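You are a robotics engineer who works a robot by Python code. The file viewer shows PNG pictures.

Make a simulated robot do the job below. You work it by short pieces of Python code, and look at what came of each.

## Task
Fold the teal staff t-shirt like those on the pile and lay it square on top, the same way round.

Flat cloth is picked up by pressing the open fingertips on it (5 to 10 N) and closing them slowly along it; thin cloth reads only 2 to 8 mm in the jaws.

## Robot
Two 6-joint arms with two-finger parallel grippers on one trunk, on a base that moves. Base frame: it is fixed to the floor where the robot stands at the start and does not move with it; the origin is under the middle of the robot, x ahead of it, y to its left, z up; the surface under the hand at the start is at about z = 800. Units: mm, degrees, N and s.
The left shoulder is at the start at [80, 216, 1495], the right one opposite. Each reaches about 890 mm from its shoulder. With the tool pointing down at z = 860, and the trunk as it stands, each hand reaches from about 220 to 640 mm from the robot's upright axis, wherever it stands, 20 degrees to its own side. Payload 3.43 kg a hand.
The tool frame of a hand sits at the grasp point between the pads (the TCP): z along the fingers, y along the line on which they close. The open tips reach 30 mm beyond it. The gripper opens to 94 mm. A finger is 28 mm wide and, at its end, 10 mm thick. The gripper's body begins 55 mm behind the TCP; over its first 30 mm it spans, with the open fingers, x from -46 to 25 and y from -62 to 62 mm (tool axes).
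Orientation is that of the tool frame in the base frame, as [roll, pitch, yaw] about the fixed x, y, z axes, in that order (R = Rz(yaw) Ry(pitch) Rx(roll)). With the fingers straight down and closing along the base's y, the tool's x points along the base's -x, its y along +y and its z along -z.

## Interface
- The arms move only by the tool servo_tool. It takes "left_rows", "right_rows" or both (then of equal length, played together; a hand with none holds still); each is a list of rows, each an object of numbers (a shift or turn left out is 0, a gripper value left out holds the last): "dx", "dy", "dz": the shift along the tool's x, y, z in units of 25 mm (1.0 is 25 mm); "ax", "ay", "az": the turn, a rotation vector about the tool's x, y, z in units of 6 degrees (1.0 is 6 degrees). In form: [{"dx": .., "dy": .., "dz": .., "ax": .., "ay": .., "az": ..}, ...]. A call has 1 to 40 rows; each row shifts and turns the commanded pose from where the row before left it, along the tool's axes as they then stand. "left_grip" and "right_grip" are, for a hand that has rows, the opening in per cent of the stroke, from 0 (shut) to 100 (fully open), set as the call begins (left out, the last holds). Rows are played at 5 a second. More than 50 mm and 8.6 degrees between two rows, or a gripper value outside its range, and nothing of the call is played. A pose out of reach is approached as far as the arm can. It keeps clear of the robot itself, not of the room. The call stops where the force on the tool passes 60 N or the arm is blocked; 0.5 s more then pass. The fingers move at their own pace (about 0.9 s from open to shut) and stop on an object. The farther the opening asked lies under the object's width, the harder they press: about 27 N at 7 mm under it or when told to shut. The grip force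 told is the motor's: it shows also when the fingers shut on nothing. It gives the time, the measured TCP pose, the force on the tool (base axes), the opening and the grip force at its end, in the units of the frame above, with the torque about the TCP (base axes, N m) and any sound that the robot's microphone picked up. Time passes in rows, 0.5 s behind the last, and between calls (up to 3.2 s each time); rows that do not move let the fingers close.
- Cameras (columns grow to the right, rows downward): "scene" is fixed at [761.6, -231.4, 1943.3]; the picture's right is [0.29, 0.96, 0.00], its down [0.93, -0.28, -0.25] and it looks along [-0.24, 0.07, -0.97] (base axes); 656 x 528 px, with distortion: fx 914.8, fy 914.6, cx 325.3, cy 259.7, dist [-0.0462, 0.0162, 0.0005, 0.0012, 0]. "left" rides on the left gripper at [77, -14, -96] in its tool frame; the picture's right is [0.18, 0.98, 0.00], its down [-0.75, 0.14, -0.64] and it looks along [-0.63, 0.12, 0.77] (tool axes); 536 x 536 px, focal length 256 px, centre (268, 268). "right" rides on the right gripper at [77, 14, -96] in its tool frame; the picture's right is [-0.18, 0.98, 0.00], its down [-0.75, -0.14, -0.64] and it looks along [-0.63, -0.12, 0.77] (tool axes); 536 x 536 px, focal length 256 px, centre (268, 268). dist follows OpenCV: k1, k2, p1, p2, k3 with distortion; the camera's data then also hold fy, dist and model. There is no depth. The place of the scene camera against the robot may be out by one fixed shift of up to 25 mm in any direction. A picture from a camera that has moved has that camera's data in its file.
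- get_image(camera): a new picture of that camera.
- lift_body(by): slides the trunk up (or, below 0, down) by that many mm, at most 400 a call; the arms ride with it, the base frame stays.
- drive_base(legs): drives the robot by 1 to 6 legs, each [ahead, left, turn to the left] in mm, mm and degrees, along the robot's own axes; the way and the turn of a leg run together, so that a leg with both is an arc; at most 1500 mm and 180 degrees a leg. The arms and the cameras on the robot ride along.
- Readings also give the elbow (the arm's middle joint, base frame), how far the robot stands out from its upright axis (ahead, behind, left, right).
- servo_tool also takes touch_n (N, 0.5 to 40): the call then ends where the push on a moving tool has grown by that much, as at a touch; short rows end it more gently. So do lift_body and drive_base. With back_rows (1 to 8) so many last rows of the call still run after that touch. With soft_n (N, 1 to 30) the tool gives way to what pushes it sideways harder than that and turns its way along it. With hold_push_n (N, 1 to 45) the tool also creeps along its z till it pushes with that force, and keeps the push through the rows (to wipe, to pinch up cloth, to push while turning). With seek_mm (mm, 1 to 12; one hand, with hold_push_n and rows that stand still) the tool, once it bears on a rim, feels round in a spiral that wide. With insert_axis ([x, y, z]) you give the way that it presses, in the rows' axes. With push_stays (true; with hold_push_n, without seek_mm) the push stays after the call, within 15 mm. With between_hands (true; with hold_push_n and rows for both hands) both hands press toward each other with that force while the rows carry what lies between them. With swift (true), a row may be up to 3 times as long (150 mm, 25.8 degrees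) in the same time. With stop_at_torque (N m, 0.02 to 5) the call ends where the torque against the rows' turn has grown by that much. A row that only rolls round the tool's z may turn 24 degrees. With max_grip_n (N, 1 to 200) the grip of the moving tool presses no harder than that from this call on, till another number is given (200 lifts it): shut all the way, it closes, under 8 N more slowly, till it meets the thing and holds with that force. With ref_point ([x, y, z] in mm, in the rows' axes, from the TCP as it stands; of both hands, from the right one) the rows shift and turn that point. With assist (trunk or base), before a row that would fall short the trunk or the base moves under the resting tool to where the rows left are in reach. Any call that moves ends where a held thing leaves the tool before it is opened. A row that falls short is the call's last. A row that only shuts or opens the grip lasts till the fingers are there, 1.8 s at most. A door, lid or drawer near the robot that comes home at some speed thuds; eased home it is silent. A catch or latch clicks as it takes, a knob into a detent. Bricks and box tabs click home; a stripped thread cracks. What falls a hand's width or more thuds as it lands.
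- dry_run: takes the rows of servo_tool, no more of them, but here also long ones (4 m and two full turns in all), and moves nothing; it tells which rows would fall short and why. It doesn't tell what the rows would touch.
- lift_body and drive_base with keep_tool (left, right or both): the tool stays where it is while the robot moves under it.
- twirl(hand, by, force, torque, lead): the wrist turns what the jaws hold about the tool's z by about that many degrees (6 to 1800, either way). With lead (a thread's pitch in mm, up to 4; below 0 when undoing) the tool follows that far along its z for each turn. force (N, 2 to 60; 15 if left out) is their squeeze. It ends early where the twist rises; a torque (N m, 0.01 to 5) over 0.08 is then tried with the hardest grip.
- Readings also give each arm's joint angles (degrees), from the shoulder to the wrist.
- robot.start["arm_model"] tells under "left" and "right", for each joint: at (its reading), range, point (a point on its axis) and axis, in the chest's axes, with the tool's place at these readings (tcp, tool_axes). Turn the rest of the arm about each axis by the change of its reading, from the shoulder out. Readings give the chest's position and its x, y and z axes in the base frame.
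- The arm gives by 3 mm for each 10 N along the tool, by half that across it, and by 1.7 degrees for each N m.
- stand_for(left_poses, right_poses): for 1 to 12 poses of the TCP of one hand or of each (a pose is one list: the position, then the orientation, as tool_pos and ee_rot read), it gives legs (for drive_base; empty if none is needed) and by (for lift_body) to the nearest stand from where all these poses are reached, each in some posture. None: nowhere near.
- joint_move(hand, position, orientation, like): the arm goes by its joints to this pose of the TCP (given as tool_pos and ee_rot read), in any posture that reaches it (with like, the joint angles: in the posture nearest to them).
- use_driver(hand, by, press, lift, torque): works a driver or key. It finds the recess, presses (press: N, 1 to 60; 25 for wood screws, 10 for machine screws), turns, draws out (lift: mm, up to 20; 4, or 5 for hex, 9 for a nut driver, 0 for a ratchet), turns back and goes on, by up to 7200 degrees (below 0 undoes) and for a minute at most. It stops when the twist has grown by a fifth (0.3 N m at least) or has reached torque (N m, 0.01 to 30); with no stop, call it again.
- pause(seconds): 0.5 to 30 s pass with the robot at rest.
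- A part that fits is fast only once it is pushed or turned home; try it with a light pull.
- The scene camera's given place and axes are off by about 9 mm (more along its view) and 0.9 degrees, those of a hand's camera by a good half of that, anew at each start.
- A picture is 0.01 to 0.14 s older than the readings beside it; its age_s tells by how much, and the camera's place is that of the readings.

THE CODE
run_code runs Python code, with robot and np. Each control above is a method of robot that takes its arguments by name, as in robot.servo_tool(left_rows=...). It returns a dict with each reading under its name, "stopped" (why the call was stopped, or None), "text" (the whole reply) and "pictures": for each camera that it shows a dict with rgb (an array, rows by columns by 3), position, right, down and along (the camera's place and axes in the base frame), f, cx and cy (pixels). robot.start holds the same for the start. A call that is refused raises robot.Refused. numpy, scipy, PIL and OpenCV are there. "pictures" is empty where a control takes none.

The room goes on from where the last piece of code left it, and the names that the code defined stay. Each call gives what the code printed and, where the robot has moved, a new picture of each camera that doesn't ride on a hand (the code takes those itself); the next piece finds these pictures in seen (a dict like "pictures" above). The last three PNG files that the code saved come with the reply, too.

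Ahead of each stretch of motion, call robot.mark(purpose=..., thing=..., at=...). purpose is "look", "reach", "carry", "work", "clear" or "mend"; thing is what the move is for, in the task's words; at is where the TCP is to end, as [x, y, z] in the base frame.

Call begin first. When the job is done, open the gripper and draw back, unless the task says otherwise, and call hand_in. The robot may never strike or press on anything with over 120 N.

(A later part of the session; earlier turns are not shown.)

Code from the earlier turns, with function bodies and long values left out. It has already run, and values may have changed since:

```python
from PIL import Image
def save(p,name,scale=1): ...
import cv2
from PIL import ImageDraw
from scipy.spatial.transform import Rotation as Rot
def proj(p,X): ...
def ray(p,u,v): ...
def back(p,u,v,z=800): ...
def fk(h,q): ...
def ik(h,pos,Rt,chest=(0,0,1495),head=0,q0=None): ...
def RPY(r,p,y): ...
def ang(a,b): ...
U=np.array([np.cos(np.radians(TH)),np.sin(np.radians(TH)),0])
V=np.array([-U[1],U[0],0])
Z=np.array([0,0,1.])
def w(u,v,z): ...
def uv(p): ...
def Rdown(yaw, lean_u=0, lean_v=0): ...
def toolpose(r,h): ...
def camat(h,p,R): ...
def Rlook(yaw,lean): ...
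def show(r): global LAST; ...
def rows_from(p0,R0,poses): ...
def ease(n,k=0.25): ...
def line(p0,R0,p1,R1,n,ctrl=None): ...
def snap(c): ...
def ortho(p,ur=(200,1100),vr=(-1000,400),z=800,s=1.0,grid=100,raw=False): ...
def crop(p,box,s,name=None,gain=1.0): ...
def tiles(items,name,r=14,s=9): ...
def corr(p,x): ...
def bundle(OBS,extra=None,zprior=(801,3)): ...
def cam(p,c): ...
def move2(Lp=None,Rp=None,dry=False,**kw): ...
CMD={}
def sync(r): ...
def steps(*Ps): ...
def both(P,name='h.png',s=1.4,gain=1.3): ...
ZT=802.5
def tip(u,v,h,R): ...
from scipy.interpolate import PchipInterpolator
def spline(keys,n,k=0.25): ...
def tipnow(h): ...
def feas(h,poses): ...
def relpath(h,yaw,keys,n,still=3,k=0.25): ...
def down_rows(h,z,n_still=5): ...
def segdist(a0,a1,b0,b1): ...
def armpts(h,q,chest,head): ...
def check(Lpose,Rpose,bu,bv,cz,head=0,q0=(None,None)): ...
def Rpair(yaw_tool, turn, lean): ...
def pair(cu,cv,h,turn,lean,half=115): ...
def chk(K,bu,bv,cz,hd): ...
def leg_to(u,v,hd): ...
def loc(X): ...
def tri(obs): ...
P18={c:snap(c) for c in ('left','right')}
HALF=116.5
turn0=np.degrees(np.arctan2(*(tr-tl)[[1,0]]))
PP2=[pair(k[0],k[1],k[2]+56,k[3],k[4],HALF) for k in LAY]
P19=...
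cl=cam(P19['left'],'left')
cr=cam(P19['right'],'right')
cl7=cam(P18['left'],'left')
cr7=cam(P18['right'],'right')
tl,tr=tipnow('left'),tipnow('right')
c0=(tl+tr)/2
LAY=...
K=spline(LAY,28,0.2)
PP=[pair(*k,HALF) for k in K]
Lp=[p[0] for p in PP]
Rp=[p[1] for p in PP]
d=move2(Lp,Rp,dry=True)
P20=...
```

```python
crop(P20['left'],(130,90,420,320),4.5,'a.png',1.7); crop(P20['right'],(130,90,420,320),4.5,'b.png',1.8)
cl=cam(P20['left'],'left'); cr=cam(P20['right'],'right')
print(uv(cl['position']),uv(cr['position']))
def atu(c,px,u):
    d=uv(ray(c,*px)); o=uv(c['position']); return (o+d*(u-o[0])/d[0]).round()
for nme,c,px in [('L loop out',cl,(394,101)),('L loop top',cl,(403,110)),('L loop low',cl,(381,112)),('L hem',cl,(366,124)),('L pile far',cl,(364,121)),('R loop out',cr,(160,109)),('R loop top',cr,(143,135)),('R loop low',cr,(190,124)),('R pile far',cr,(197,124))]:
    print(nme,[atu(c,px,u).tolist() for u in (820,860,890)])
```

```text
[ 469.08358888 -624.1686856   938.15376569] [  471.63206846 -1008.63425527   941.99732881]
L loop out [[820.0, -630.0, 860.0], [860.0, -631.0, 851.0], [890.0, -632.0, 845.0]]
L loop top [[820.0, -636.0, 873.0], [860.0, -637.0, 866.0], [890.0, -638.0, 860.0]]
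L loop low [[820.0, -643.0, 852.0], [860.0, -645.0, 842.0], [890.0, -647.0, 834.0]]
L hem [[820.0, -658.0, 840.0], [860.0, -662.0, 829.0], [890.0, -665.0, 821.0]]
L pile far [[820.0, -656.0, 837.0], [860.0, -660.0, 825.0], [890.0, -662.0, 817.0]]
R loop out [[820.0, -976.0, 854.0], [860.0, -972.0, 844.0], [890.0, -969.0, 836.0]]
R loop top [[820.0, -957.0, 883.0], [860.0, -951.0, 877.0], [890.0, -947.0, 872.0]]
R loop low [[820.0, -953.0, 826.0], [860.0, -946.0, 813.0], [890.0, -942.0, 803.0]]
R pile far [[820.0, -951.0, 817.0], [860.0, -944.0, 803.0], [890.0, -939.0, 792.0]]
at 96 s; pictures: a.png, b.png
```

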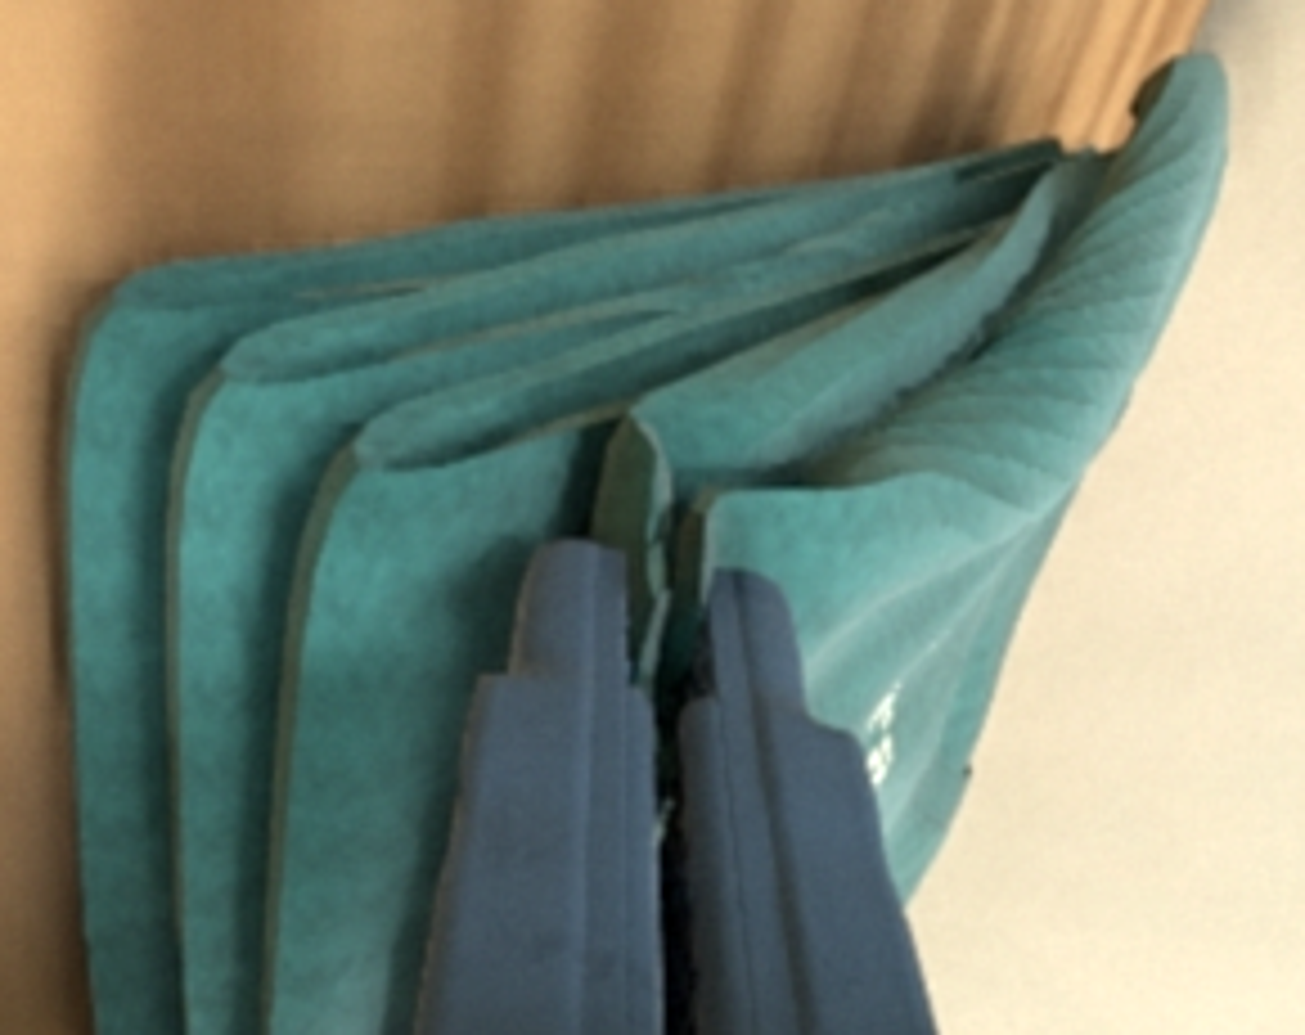

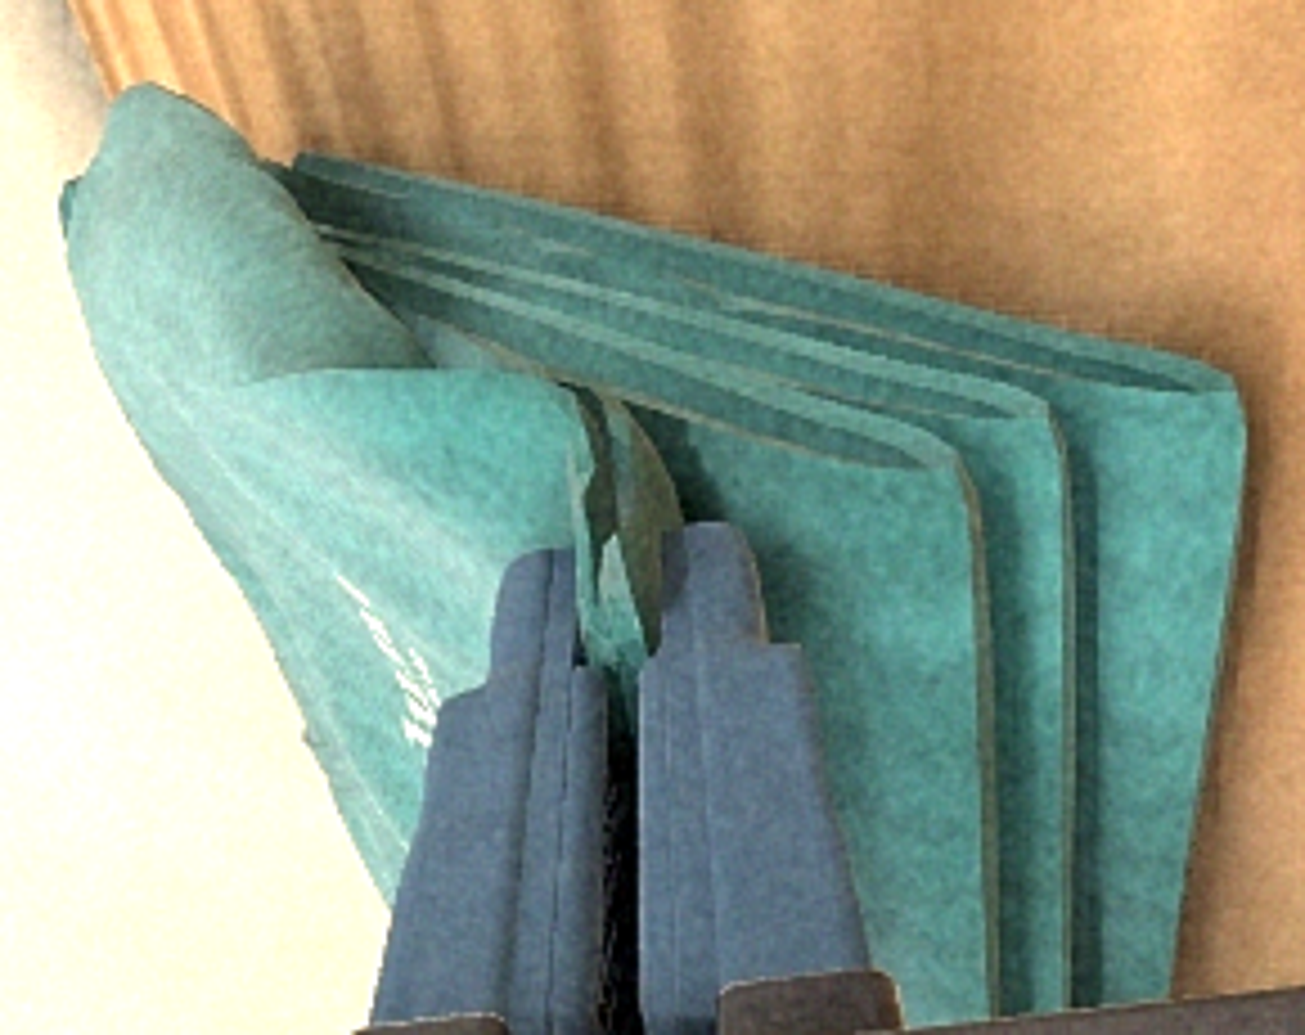

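```python
tl,tr=tipnow('left'),tipnow('right'); c0=(tl+tr)/2
UP=[(c0[0],c0[1],c0[2],-88.4,54,116),(690,-810,195,-88.7,53,116),(800,-808.5,300,-88.7,52,116),(875,-807,372,-88.7,50,112),(905,-806,402,-88.7,50,100)]
K=list(spline(UP,22,0.2))
K=K+[np.array([905,-806,402,-88.7,50,100-28*s]) for s in (0.2,0.45,0.7,0.9,1.0)]
K=np.array(K)
# blend the closing into the last part of the lift
idx=np.arange(len(K)); s=np.clip((idx-15)/(len(K)-1-15),0,1); K[:,5]=116-44*(3*s**2-2*s**3)
PP=[pair(*k) for k in K]; Lp=[p[0] for p in PP]; Rp=[p[1] for p in PP]
print(K[14:].round(0)); steps(Lp,Rp); d=move2(Lp,Rp,dry=True)
```

```text
[[ 812. -808.  311.  -89.   52.  116.]
 [ 830. -808.  328.  -89.   51.  116.]
 [ 847. -808.  345.  -89.   51.  115.]
 [ 865. -807.  362.  -89.   50.  112.]
 [ 881. -807.  378.  -89.   50.  108.]
 [ 893. -806.  390.  -89.   50.  103.]
 [ 901. -806.  398.  -89.   50.   97.]
 [ 905. -806.  402.  -89.   50.   91.]
 [ 905. -806.  402.  -89.   50.   85.]
 [ 905. -806.  402.  -89.   50.   80.]
 [ 905. -806.  402.  -89.   50.   76.]
 [ 905. -806.  402.  -89.   50.   73.]
 [ 905. -806.  402.  -89.   50.   72.]]
max step 25.1 0.6
max step 25.1 0.6
every row is in reach
at 96 s; pictures: scene
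```

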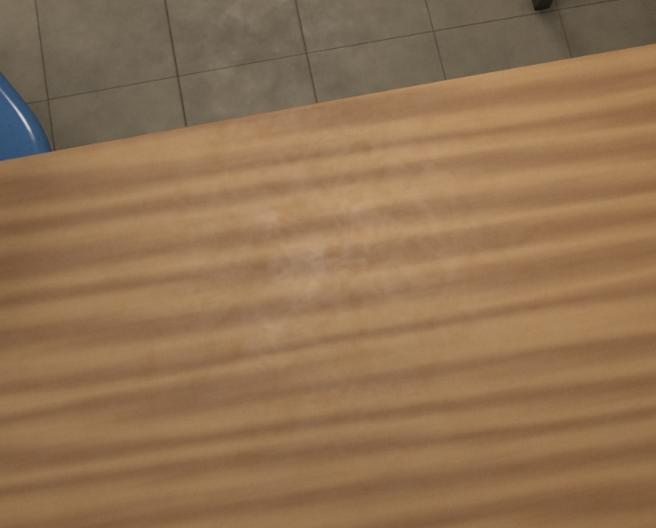

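```python
robot.mark(purpose='mend',thing='teal t-shirt, side folds rolled out at the shoulders: lift and lay again',at=Rp[-1][0].tolist())
r=move2(Lp,Rp)
P21={c:snap(c) for c in ('left','right')}; both(P21)
tl,tr=tipnow('left'),tipnow('right'); print(tl,tr)
Image.fromarray(np.hstack([crop(P21['left'],(0,0,320,360),2.4,gain=1.7),crop(P21['right'],(216,0,536,360),2.4,gain=1.9)])).save('z.png')
```

```text
t 101.5 stopped: None base [-70.2, -830.1, -6.3] chest z 1444.6
  left uvz [ 882.6 -733.9 1221.9] rot [130.0, 0.0, 85.9] F [2.9, 0.9, -3.4] w 7.4 g 25.3 q [-10.0, 58.4, 0.0, 50.6, -10.8, -60.0, -76.6]
  right uvz [ 885.7 -878.9 1222.3] rot [-130.2, 0.1, -94.5] F [-2.8, 0.2, 0.7] w 7.8 g 26.2 q [-15.5, 63.9, 0.0, 39.3, -12.7, -54.8, -73.6]
   ["left joints allow a turn about the tool's z of: [90.0, -250.0]", "right joints allow a turn about the tool's z of: [240.0, -90.0]"]
[ 905.52424702 -733.23207972  400.11637171] [ 908.57752937 -878.36744402  400.43629886]
at 103 s; pictures: scene, h.png, z.png
```

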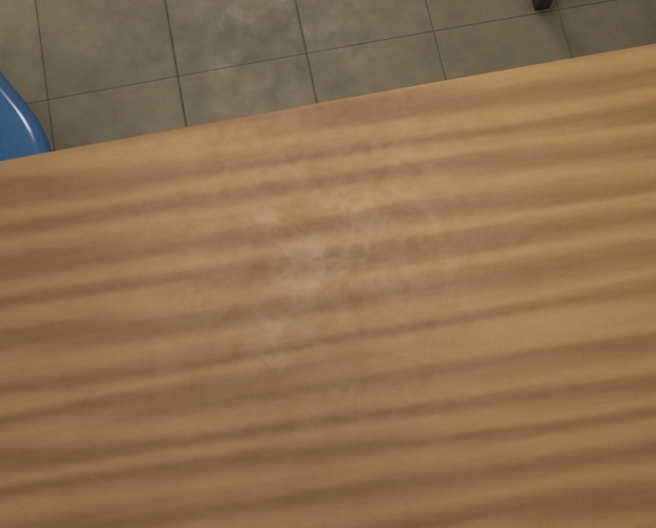

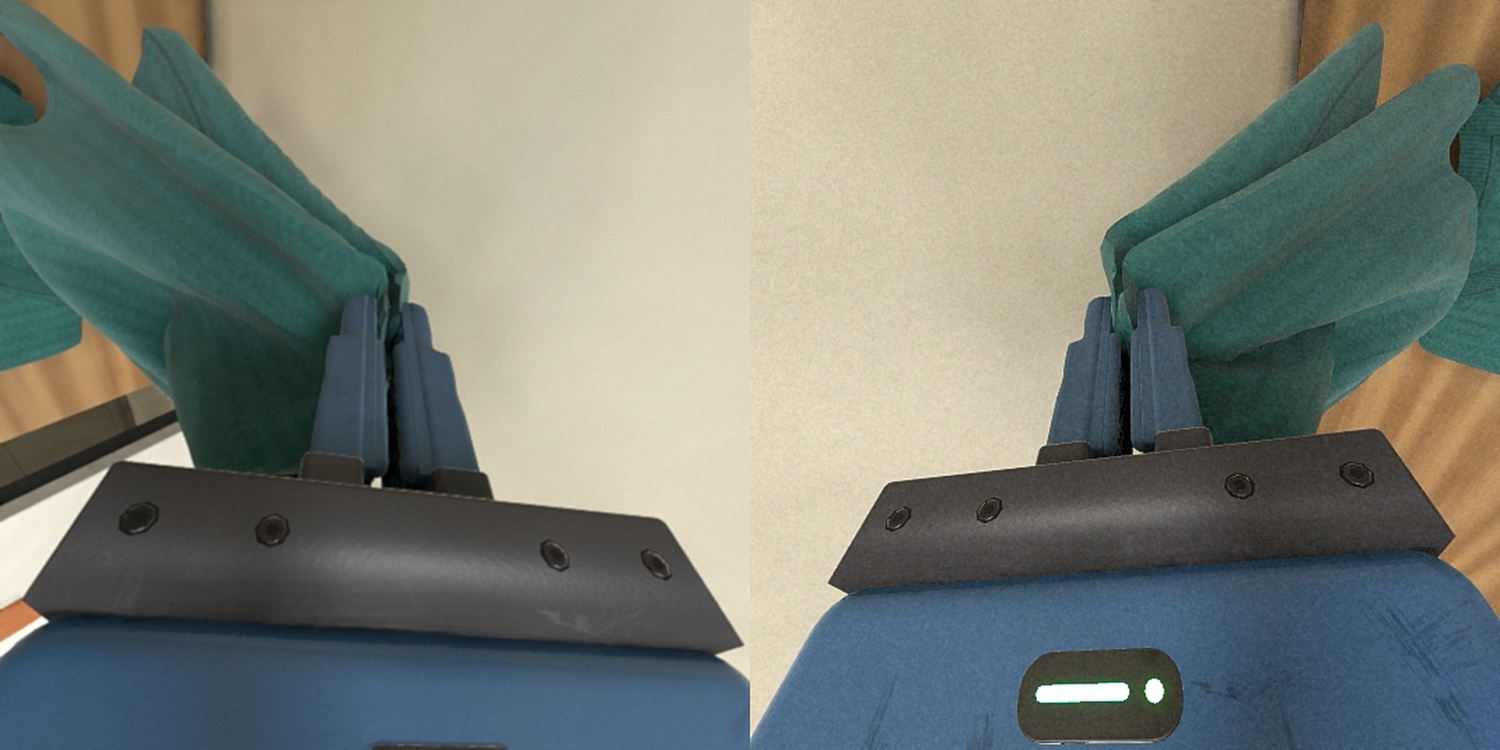

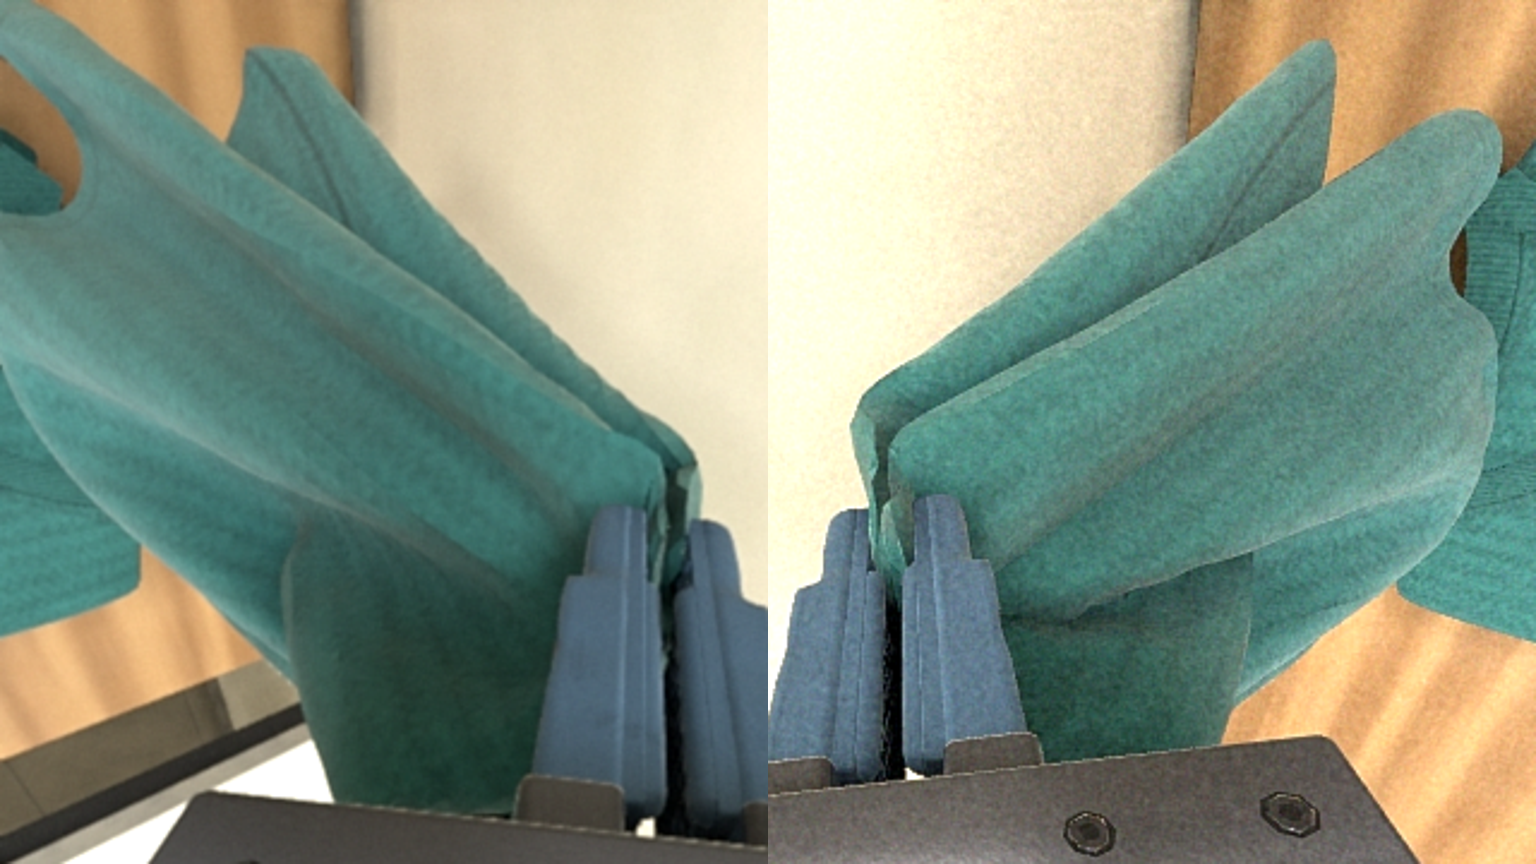

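```python
cl=cam(P21['left'],'left'); cr=cam(P21['right'],'right')
c0=(tl+tr)/2; zt=ZT+c0[2]
for nme,c,px,dz in [('L collar corner',cl,(112,20),-285),('L hem corner',cl,(8,0),-305),('L hem notch',cl,(33,72),-310),('L hem bulge',cl,(0,88),-310),('L hem far',cl,(60,228),-310),('R collar corner',cr,(447,17),-285),('R hem corner',cr,(507,46),-305),('R hem notch',cr,(500,110),-310),('R hem bulge',cr,(520,143),-310),('R hem far',cr,(478,246),-310)]:
    X=uv(back(c,*px,z=zt+dz)); print(nme,X.round(),'rel',(X[:2]-c0[:2]).round())
```

```text
L collar corner [ 972. -660.  918.] rel [ 65. 146.]
L hem corner [ 896. -665.  898.] rel [-11. 141.]
L hem notch [ 901. -715.  893.] rel [-6. 91.]
L hem bulge [ 871. -730.  893.] rel [-36.  76.]
L hem far [ 880. -887.  893.] rel [-27. -81.]
R collar corner [ 956. -949.  918.] rel [  49. -143.]
R hem corner [ 904. -919.  898.] rel [  -3. -113.]
R hem notch [ 893. -864.  893.] rel [-14. -59.]
R hem bulge [ 865. -834.  893.] rel [-42. -28.]
R hem far [ 862. -697.  893.] rel [-45. 109.]
at 103 s; pictures: none, as the robot has not moved
```

```python
def pairT(cu,cv,h,turn,lean,half,tilt=0):
    a=np.radians(turn); du,dv=half*np.cos(a),half*np.sin(a)
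    T=Rot.from_euler('y',-tilt,degrees=True).as_matrix()   # fingers towards tool -x = inward
    return tip(cu-du,cv-dv,h,Rpair(180,turn,lean)@T),tip(cu+du,cv+dv,h,Rpair(0,turn,lean)@T)
for t in (0,10,15,20,25):
    L,R=pairT(907,-806,400,-88.7,50,72,t)
    a=cam(camat('left',*L),'left'); b=cam(camat('right',*R),'right')
    print(t,uv(L[1][:,2]).round(2),uv(R[1][:,2]).round(2),[np.round(proj(a,w(972,-806+x,918))).tolist() for x in (146,120)],[np.round(proj(b,w(956,-806-x,918))).tolist() for x in (143,120)])
K=[pairT(907,-806,400,-88.7,50,72,t) for t in (3,8,14,18,20)]
d=move2([k[0] for k in K],[k[1] for k in K],dry=True)
```

```text
0 [ 0.77  0.02 -0.64] [ 0.77  0.02 -0.64] [[113.0, 18.0], [117.0, 52.0]] [[447.0, 17.0], [441.0, 48.0]]
10 [ 0.76 -0.16 -0.63] [ 0.75  0.19 -0.63] [[95.0, -47.0], [103.0, -4.0]] [[468.0, -45.0], [457.0, -5.0]]
15 [ 0.75 -0.24 -0.62] [ 0.73  0.28 -0.62] [[82.0, -88.0], [94.0, -37.0]] [[483.0, -83.0], [469.0, -37.0]]
20 [ 0.73 -0.33 -0.6 ] [ 0.71  0.36 -0.6 ] [[65.0, -137.0], [81.0, -76.0]] [[503.0, -129.0], [484.0, -74.0]]
25 [ 0.7  -0.41 -0.58] [ 0.68  0.44 -0.58] [[43.0, -196.0], [65.0, -121.0]] [[527.0, -183.0], [502.0, -117.0]]
every row is in reach
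at 103 s; pictures: scene
```

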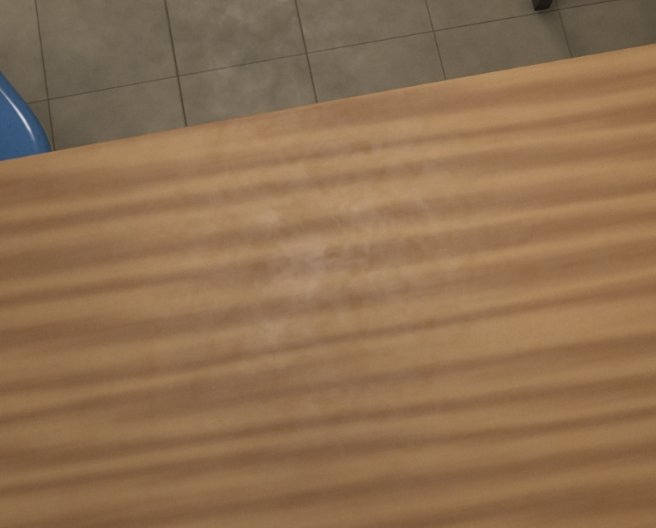

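```python
LAY=[(c0[0],c0[1],c0[2],-88.8,50,72.5,0),(926,-806,374,-88.7,57,66,6),(926,-806.5,352,-88.7,60,64,8),(910,-807,340,-88.7,60,64,8),(868,-808,325,-88.7,59,64,8),(800,-809,281,-88.7,58,64,8),(700,-810.5,191,-88.7,56,64,8),(645,-811.3,138,-88.7,55,68,7)]
K1=spline(LAY,24,0.15)
# last part: spread while finishing the descent
s=np.linspace(0,1,11)[1:]; e=3*s**2-2*s**3; g=1-(1-s)**1.6
K2=np.stack([645-64*g,-811.3-0.7*g,138-61*g,-88.7+0*g,55-g,68+(HALF-68)*e,7-7*e],1)
# one smooth time law over both parts
allk=np.vstack([np.array(LAY,float),K2[1::2]]); d_=np.r_[0,np.cumsum(np.linalg.norm(np.diff(allk[:,[0,2,5]]*[1,1,2.2],axis=0),axis=1))]
K=PchipInterpolator(d_/d_[-1],allk)(np.minimum(ease(36,0.15),1))
print(K[20:].round(0))
PP=[pairT(*k) for k in K]; Lp=[p[0] for p in PP]; Rp=[p[1] for p in PP]
steps(Lp,Rp); d=move2(Lp,Rp,dry=True)
if 'every row is in reach' in d['text']:
    robot.mark(purpose='mend',thing='teal t-shirt, laid again on the pile with the sleeves further in',at=Rp[-1][0].tolist())
    r=move2(Lp,Rp)
    P22={c:snap(c) for c in ('left','right')}
    print(tipnow('left'),tipnow('right'))
    crop(P22['left'],(130,90,420,320),4.5,'a.png',1.7); crop(P22['right'],(130,90,420,320),4.5,'b.png',1.8)
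    a=ortho(cam(P22['left'],'left'),ur=(480,1000),vr=(-1050,-570),z=860,s=1.5,grid=50); b=ortho(cam(P22['right'],'right'),ur=(480,1000),vr=(-1050,-570),z=860,s=1.5,grid=50)
    Image.fromarray(np.hstack([a,b])).save('o.png')
```

```text
[[ 704. -810.  195.  -89.   56.   64.    8.]
 [ 691. -811.  183.  -89.   56.   64.    8.]
 [ 679. -811.  171.  -89.   56.   65.    8.]
 [ 666. -811.  158.  -89.   55.   66.    8.]
 [ 654. -811.  146.  -89.   55.   67.    7.]
 [ 641. -811.  135.  -89.   55.   69.    7.]
 [ 629. -811.  123.  -89.   55.   72.    6.]
 [ 620. -812.  114.  -89.   55.   76.    6.]
 [ 612. -812.  106.  -89.   54.   83.    5.]
 [ 605. -812.  100.  -89.   54.   89.    4.]
 [ 598. -812.   94.  -89.   54.   96.    3.]
 [ 593. -812.   88.  -89.   54.  103.    2.]
 [ 588. -812.   84.  -89.   54.  108.    1.]
 [ 585. -812.   81.  -89.   54.  112.    1.]
 [ 582. -812.   78.  -89.   54.  115.    0.]
 [ 581. -812.   77.  -89.   54.  116.   -0.]]
max step 18.5 3.3
max step 18.5 3.3
every row is in reach
t 110.0 stopped: None base [-70.2, -830.1, -6.3] chest z 1444.6
  left uvz [ 552.2 -695.1  899.7] rot [126.3, -0.1, 85.3] F [1.7, -0.4, -1.8] w 7.4 g 24.4 q [-14.4, -7.8, 0.0, 93.8, -22.6, -35.5, -61.7]
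  right uvz [ 557.8 -930.3  898. ] rot [-126.2, 0.1, -94.4] F [-0.4, 0.8, 1.7] w 7.8 g 26.7 q [-21.8, -4.4, 0.0, 89.9, -27.4, -36.6, -55.3]
   ["left joints allow a turn about the tool's z of: [110.0, -230.0]", "right joints allow a turn about the tool's z of: [220.0, -110.0]"]
[ 576.34051407 -694.64282056   79.43963169] [ 581.9571898  -929.72355406   77.78185696]
at 110 s; pictures: scene, a.png, b.png, o.png
```

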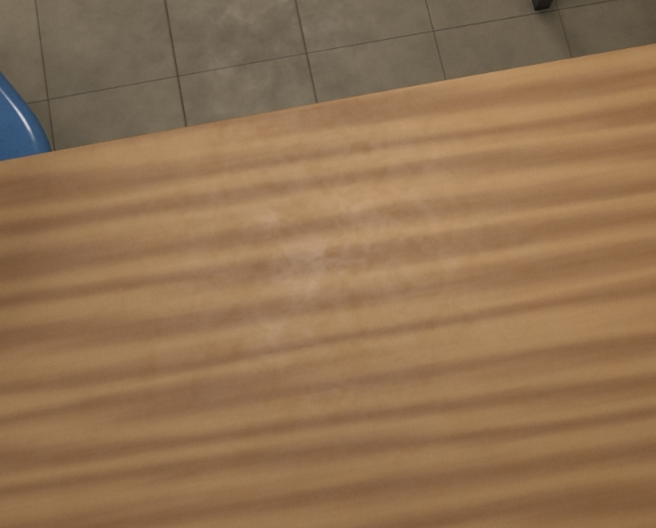

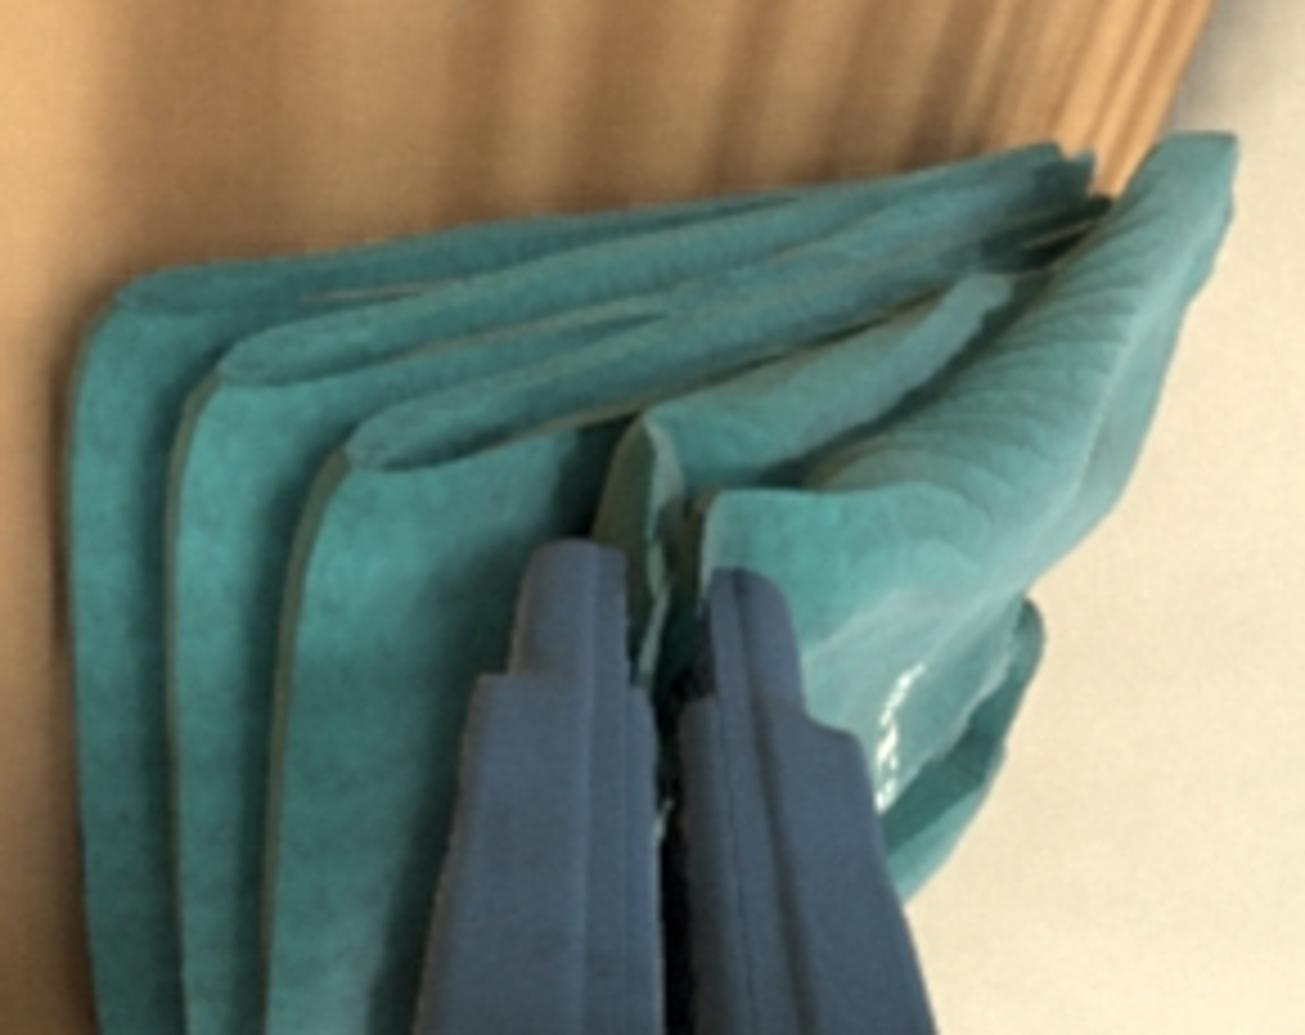

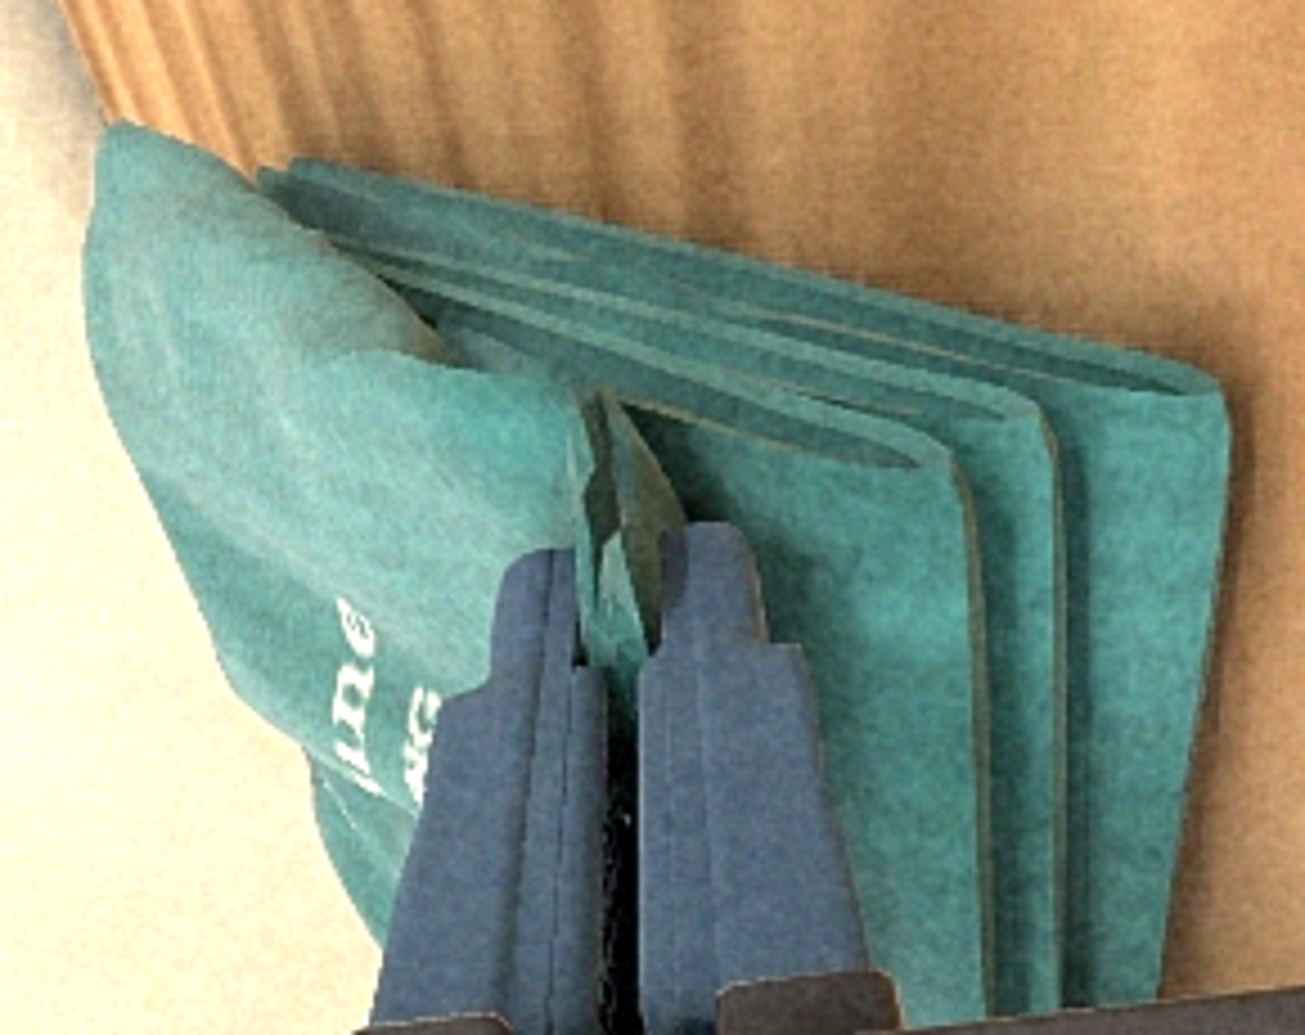

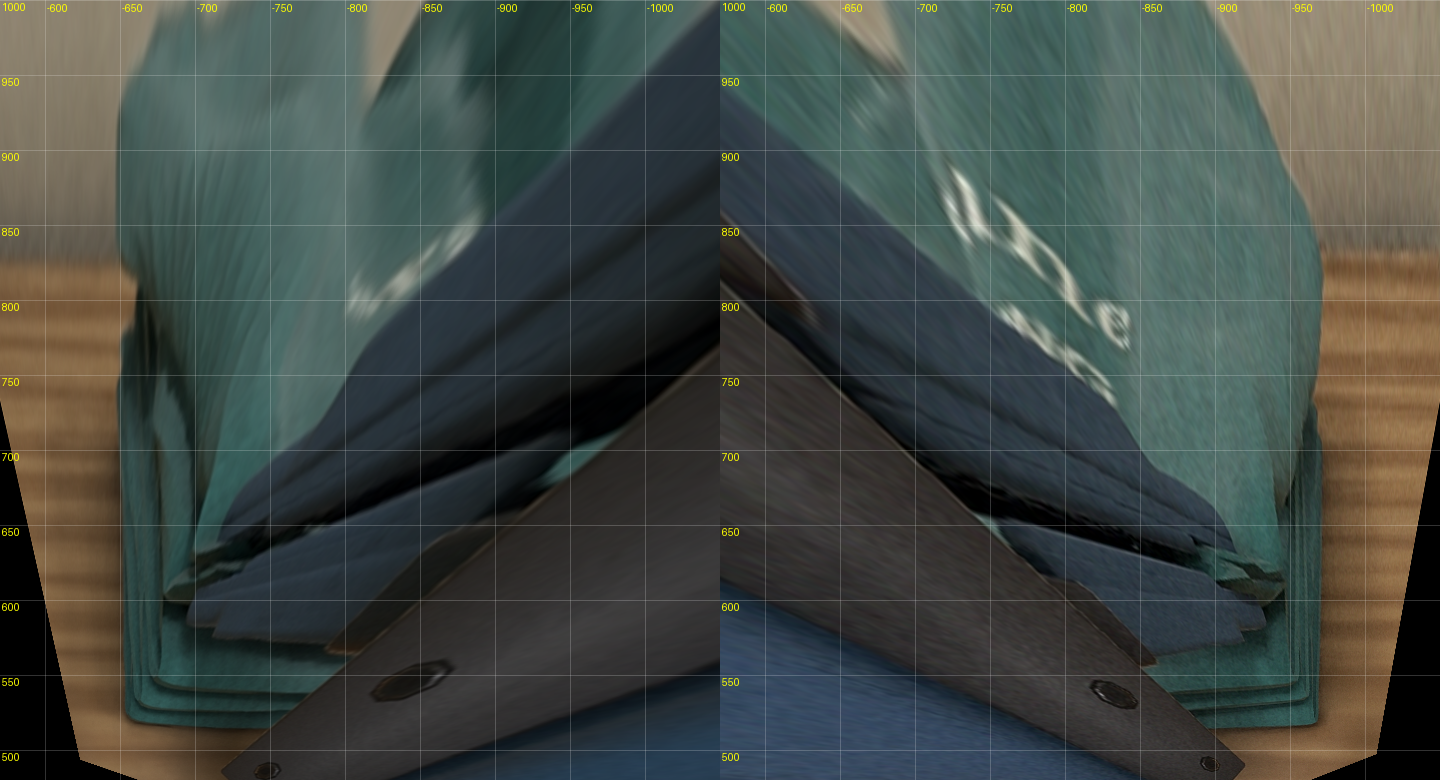

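```python
def upright(p,yaw,pitch=-15,f=700,size=(760,420)):
    # virtual level camera at the same place, looking along table direction yaw
    a=np.radians(yaw); b=np.radians(pitch)
    fw=np.cos(b)*(np.cos(a)*U+np.sin(a)*V)+np.sin(b)*Z; rt=np.sin(a)*U-np.cos(a)*V; dn=np.cross(fw,rt)
    xs,ys=np.meshgrid(np.arange(size[0])-size[0]/2,np.arange(size[1])-size[1]/2)
    X=p['position']+(xs[...,None]*rt+ys[...,None]*dn+f*fw)
    u,v=proj(p,X); im=cv2.remap(np.clip(p['rgb']*1.7,0,255).astype(np.uint8),u.astype(np.float32),v.astype(np.float32),cv2.INTER_CUBIC)
    return im,dict(position=p['position'],right=rt,down=dn,along=fw,f=f,cx=size[0]/2,cy=size[1]/2)
rows_=[]
for P in (P20,P22):
    ims=[]
    for h,yaw in (('left',-22),('right',22)):
        im,vc=upright(cam(P[h],h),yaw,f=800); im=Image.fromarray(im); d=ImageDraw.Draw(im,'RGBA')
        for z in (850,870,890,910):
            a,b=proj(vc,np.array([w(870,-640,z),w(870,-980,z)])); d.line([(a[0],b[0]),(a[1],b[1])],fill=(255,0,0,130)); d.text((a[0]-22,b[0]-5),str(z),fill=(0,0,0,255))
        for v in (-665,-806,-947):
            a,b=proj(vc,np.array([w(870,v,840),w(870,v,915)])); d.line([(a[0],b[0]),(a[1],b[1])],fill=(255,255,0,160))
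        ims.append(np.array(im))
    rows_.append(np.hstack(ims))
Image.fromarray(np.vstack(rows_)).save('a.png')
```

```text
at 110 s; pictures: a.png
```

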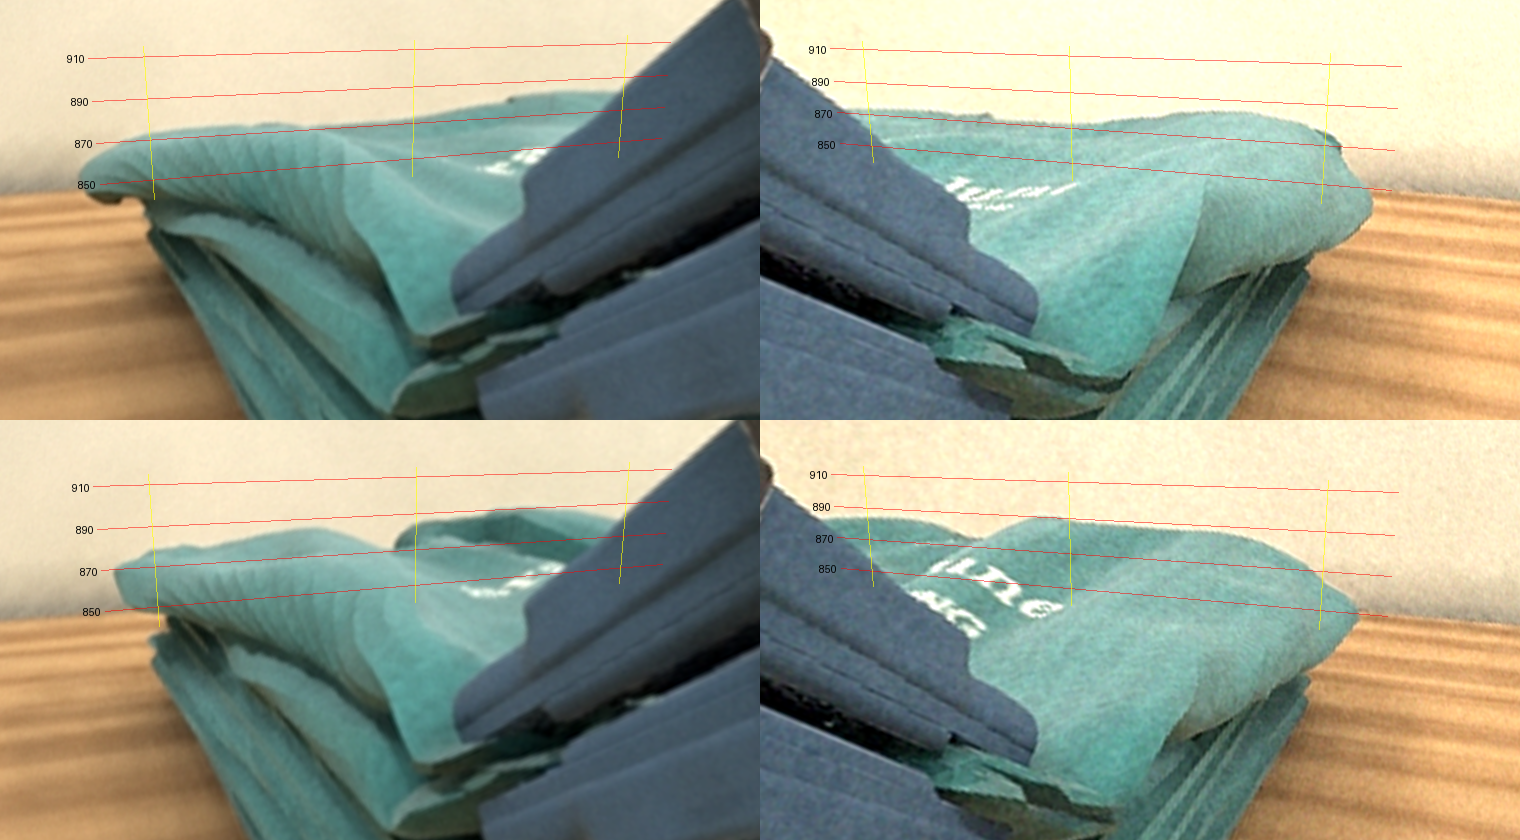

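```python
tl,tr=tipnow('left'),tipnow('right'); c0=(tl+tr)/2
keys=[(c0[0],c0[1],c0[2],-88.7,54,117.5,0),(550,-812,80,-88.7,53,117.5,0),(522,-812,92,-88.7,50,118,0),(505,-812,150,-88.7,42,121,4),(530,-810,290,-88.7,27,130,17)]
K=spline(keys,15,0.3)
PP=[pairT(*k) for k in K]; Lp=[CMD['left']]*3+[p[0] for p in PP]; Rp=[CMD['right']]*3+[p[1] for p in PP]
steps(Lp,Rp); d=move2(Lp,Rp,dry=True)
if 'every row is in reach' in d['text']:
    robot.mark(purpose='clear',thing='teal t-shirt on the pile',at=Rp[-1][0].tolist())
    r=move2(Lp,Rp,left_grip=34,right_grip=34)
    P23={c:snap(c) for c in ('left','right')}; both(P23)
    a=ortho(cam(P23['left'],'left'),ur=(480,1000),vr=(-1050,-570),z=872,s=1.6,grid=50); b=ortho(cam(P23['right'],'right'),ur=(480,1000),vr=(-1050,-570),z=872,s=1.6,grid=50)
    Image.fromarray(np.clip(np.hstack([a,b])*1.4,0,255).astype(np.uint8)).save('o.png')
```

```text
max step 25.4 3.6
max step 25.4 3.6
every row is in reach
t 114.6 stopped: None base [-70.2, -830.1, -6.3] chest z 1444.6
  left uvz [ 513.4 -670.9 1117.7] rot [151.9, 15.2, 78.1] F [1.2, -0.9, -1.7] w 31.4 g 0.1 q [1.7, 6.8, 0.0, 129.3, 17.7, -108.1, -83.7]
  right uvz [ 520.3 -948.4 1118.4] rot [-152.0, 14.9, -86.5] F [-2.5, 0.3, 1.4] w 31.8 g 0.1 q [-7.5, 9.3, 0.0, 126.2, 14.9, -106.7, -80.6]
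   ["left joints allow a turn about the tool's z of: [80.0, -250.0]", "right joints allow a turn about the tool's z of: [250.0, -90.0]"]
at 115 s; pictures: scene, h.png, o.png
```

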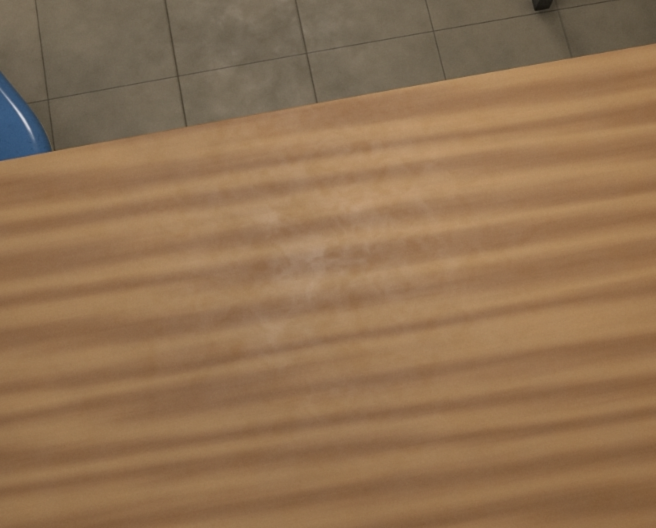

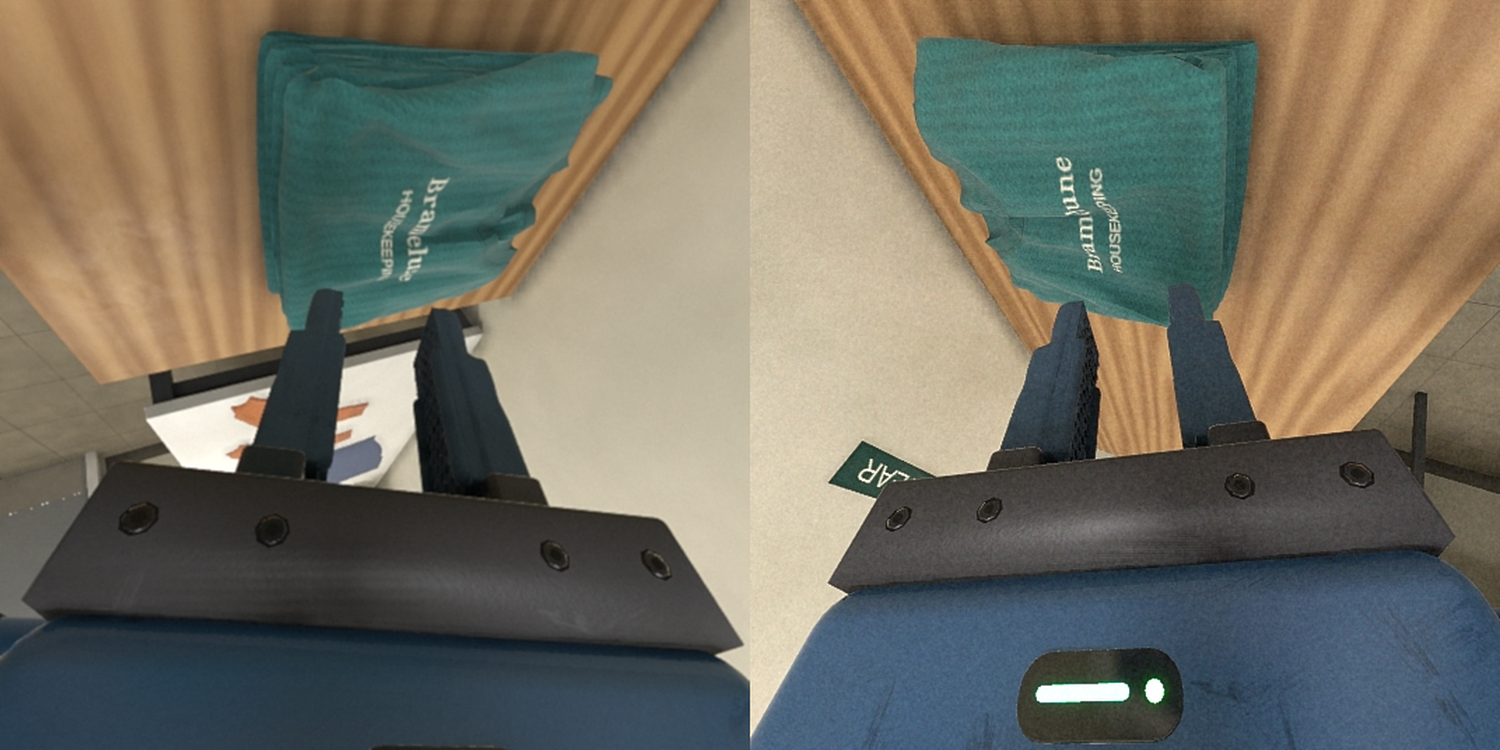

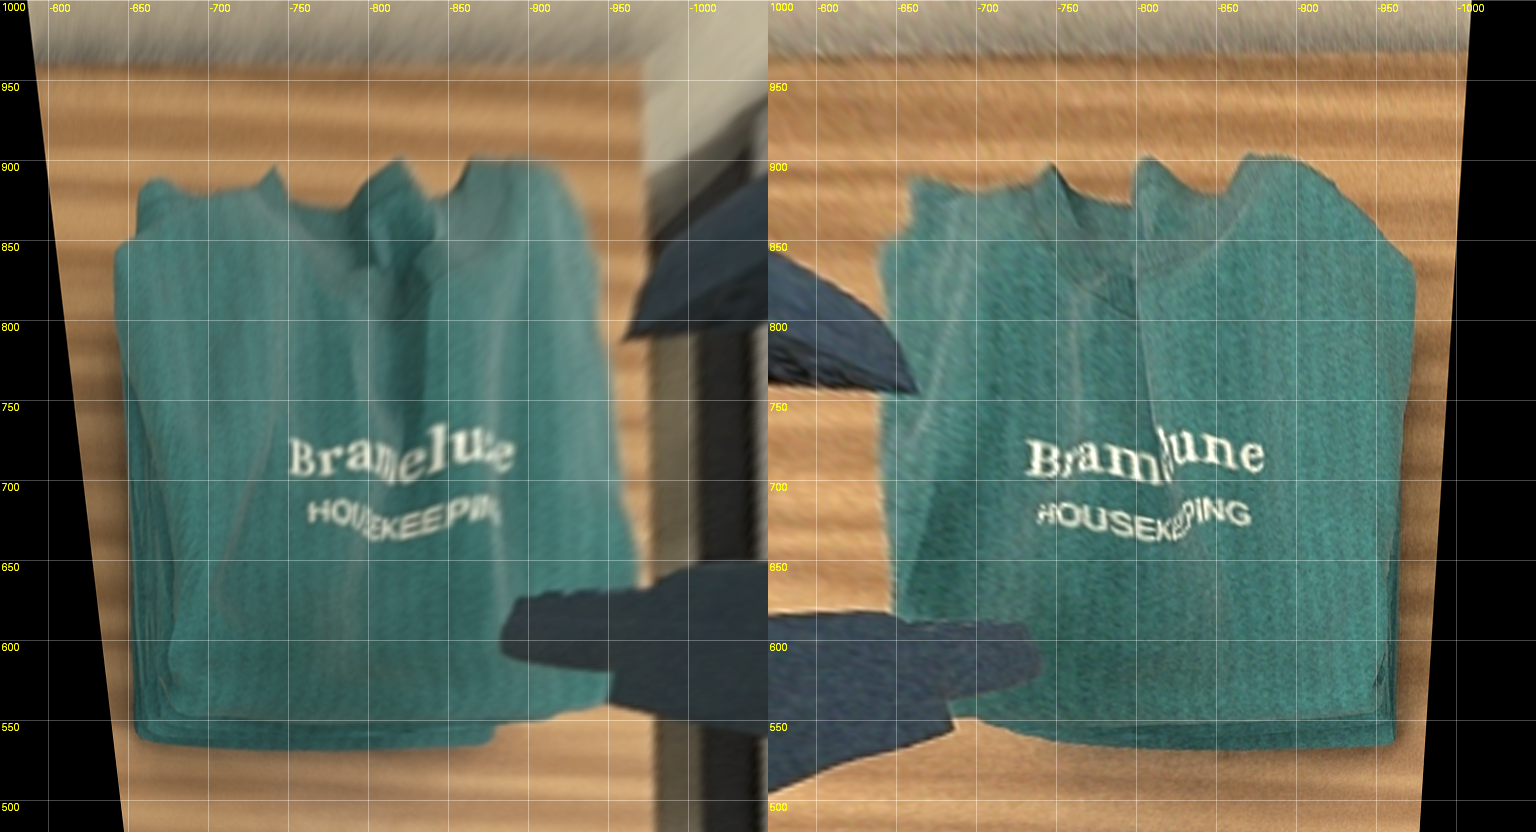

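```python
crop(P23['left'],(170,10,450,250),5,'a.png',1.8); crop(P23['right'],(100,10,380,250),5,'b.png',1.9)
import shutil; print(shutil.which('gcc'),shutil.which('g++'),shutil.which('cc'))
import importlib
for m in ('numba','torch','jax','mujoco','taichi','warp'):
    print(m,importlib.util.find_spec(m) is not None)
import os; print(os.cpu_count())
```

```text
None None None
numba False
torch False
jax False
mujoco True
taichi False
warp False
2
at 115 s; pictures: a.png, b.png
```

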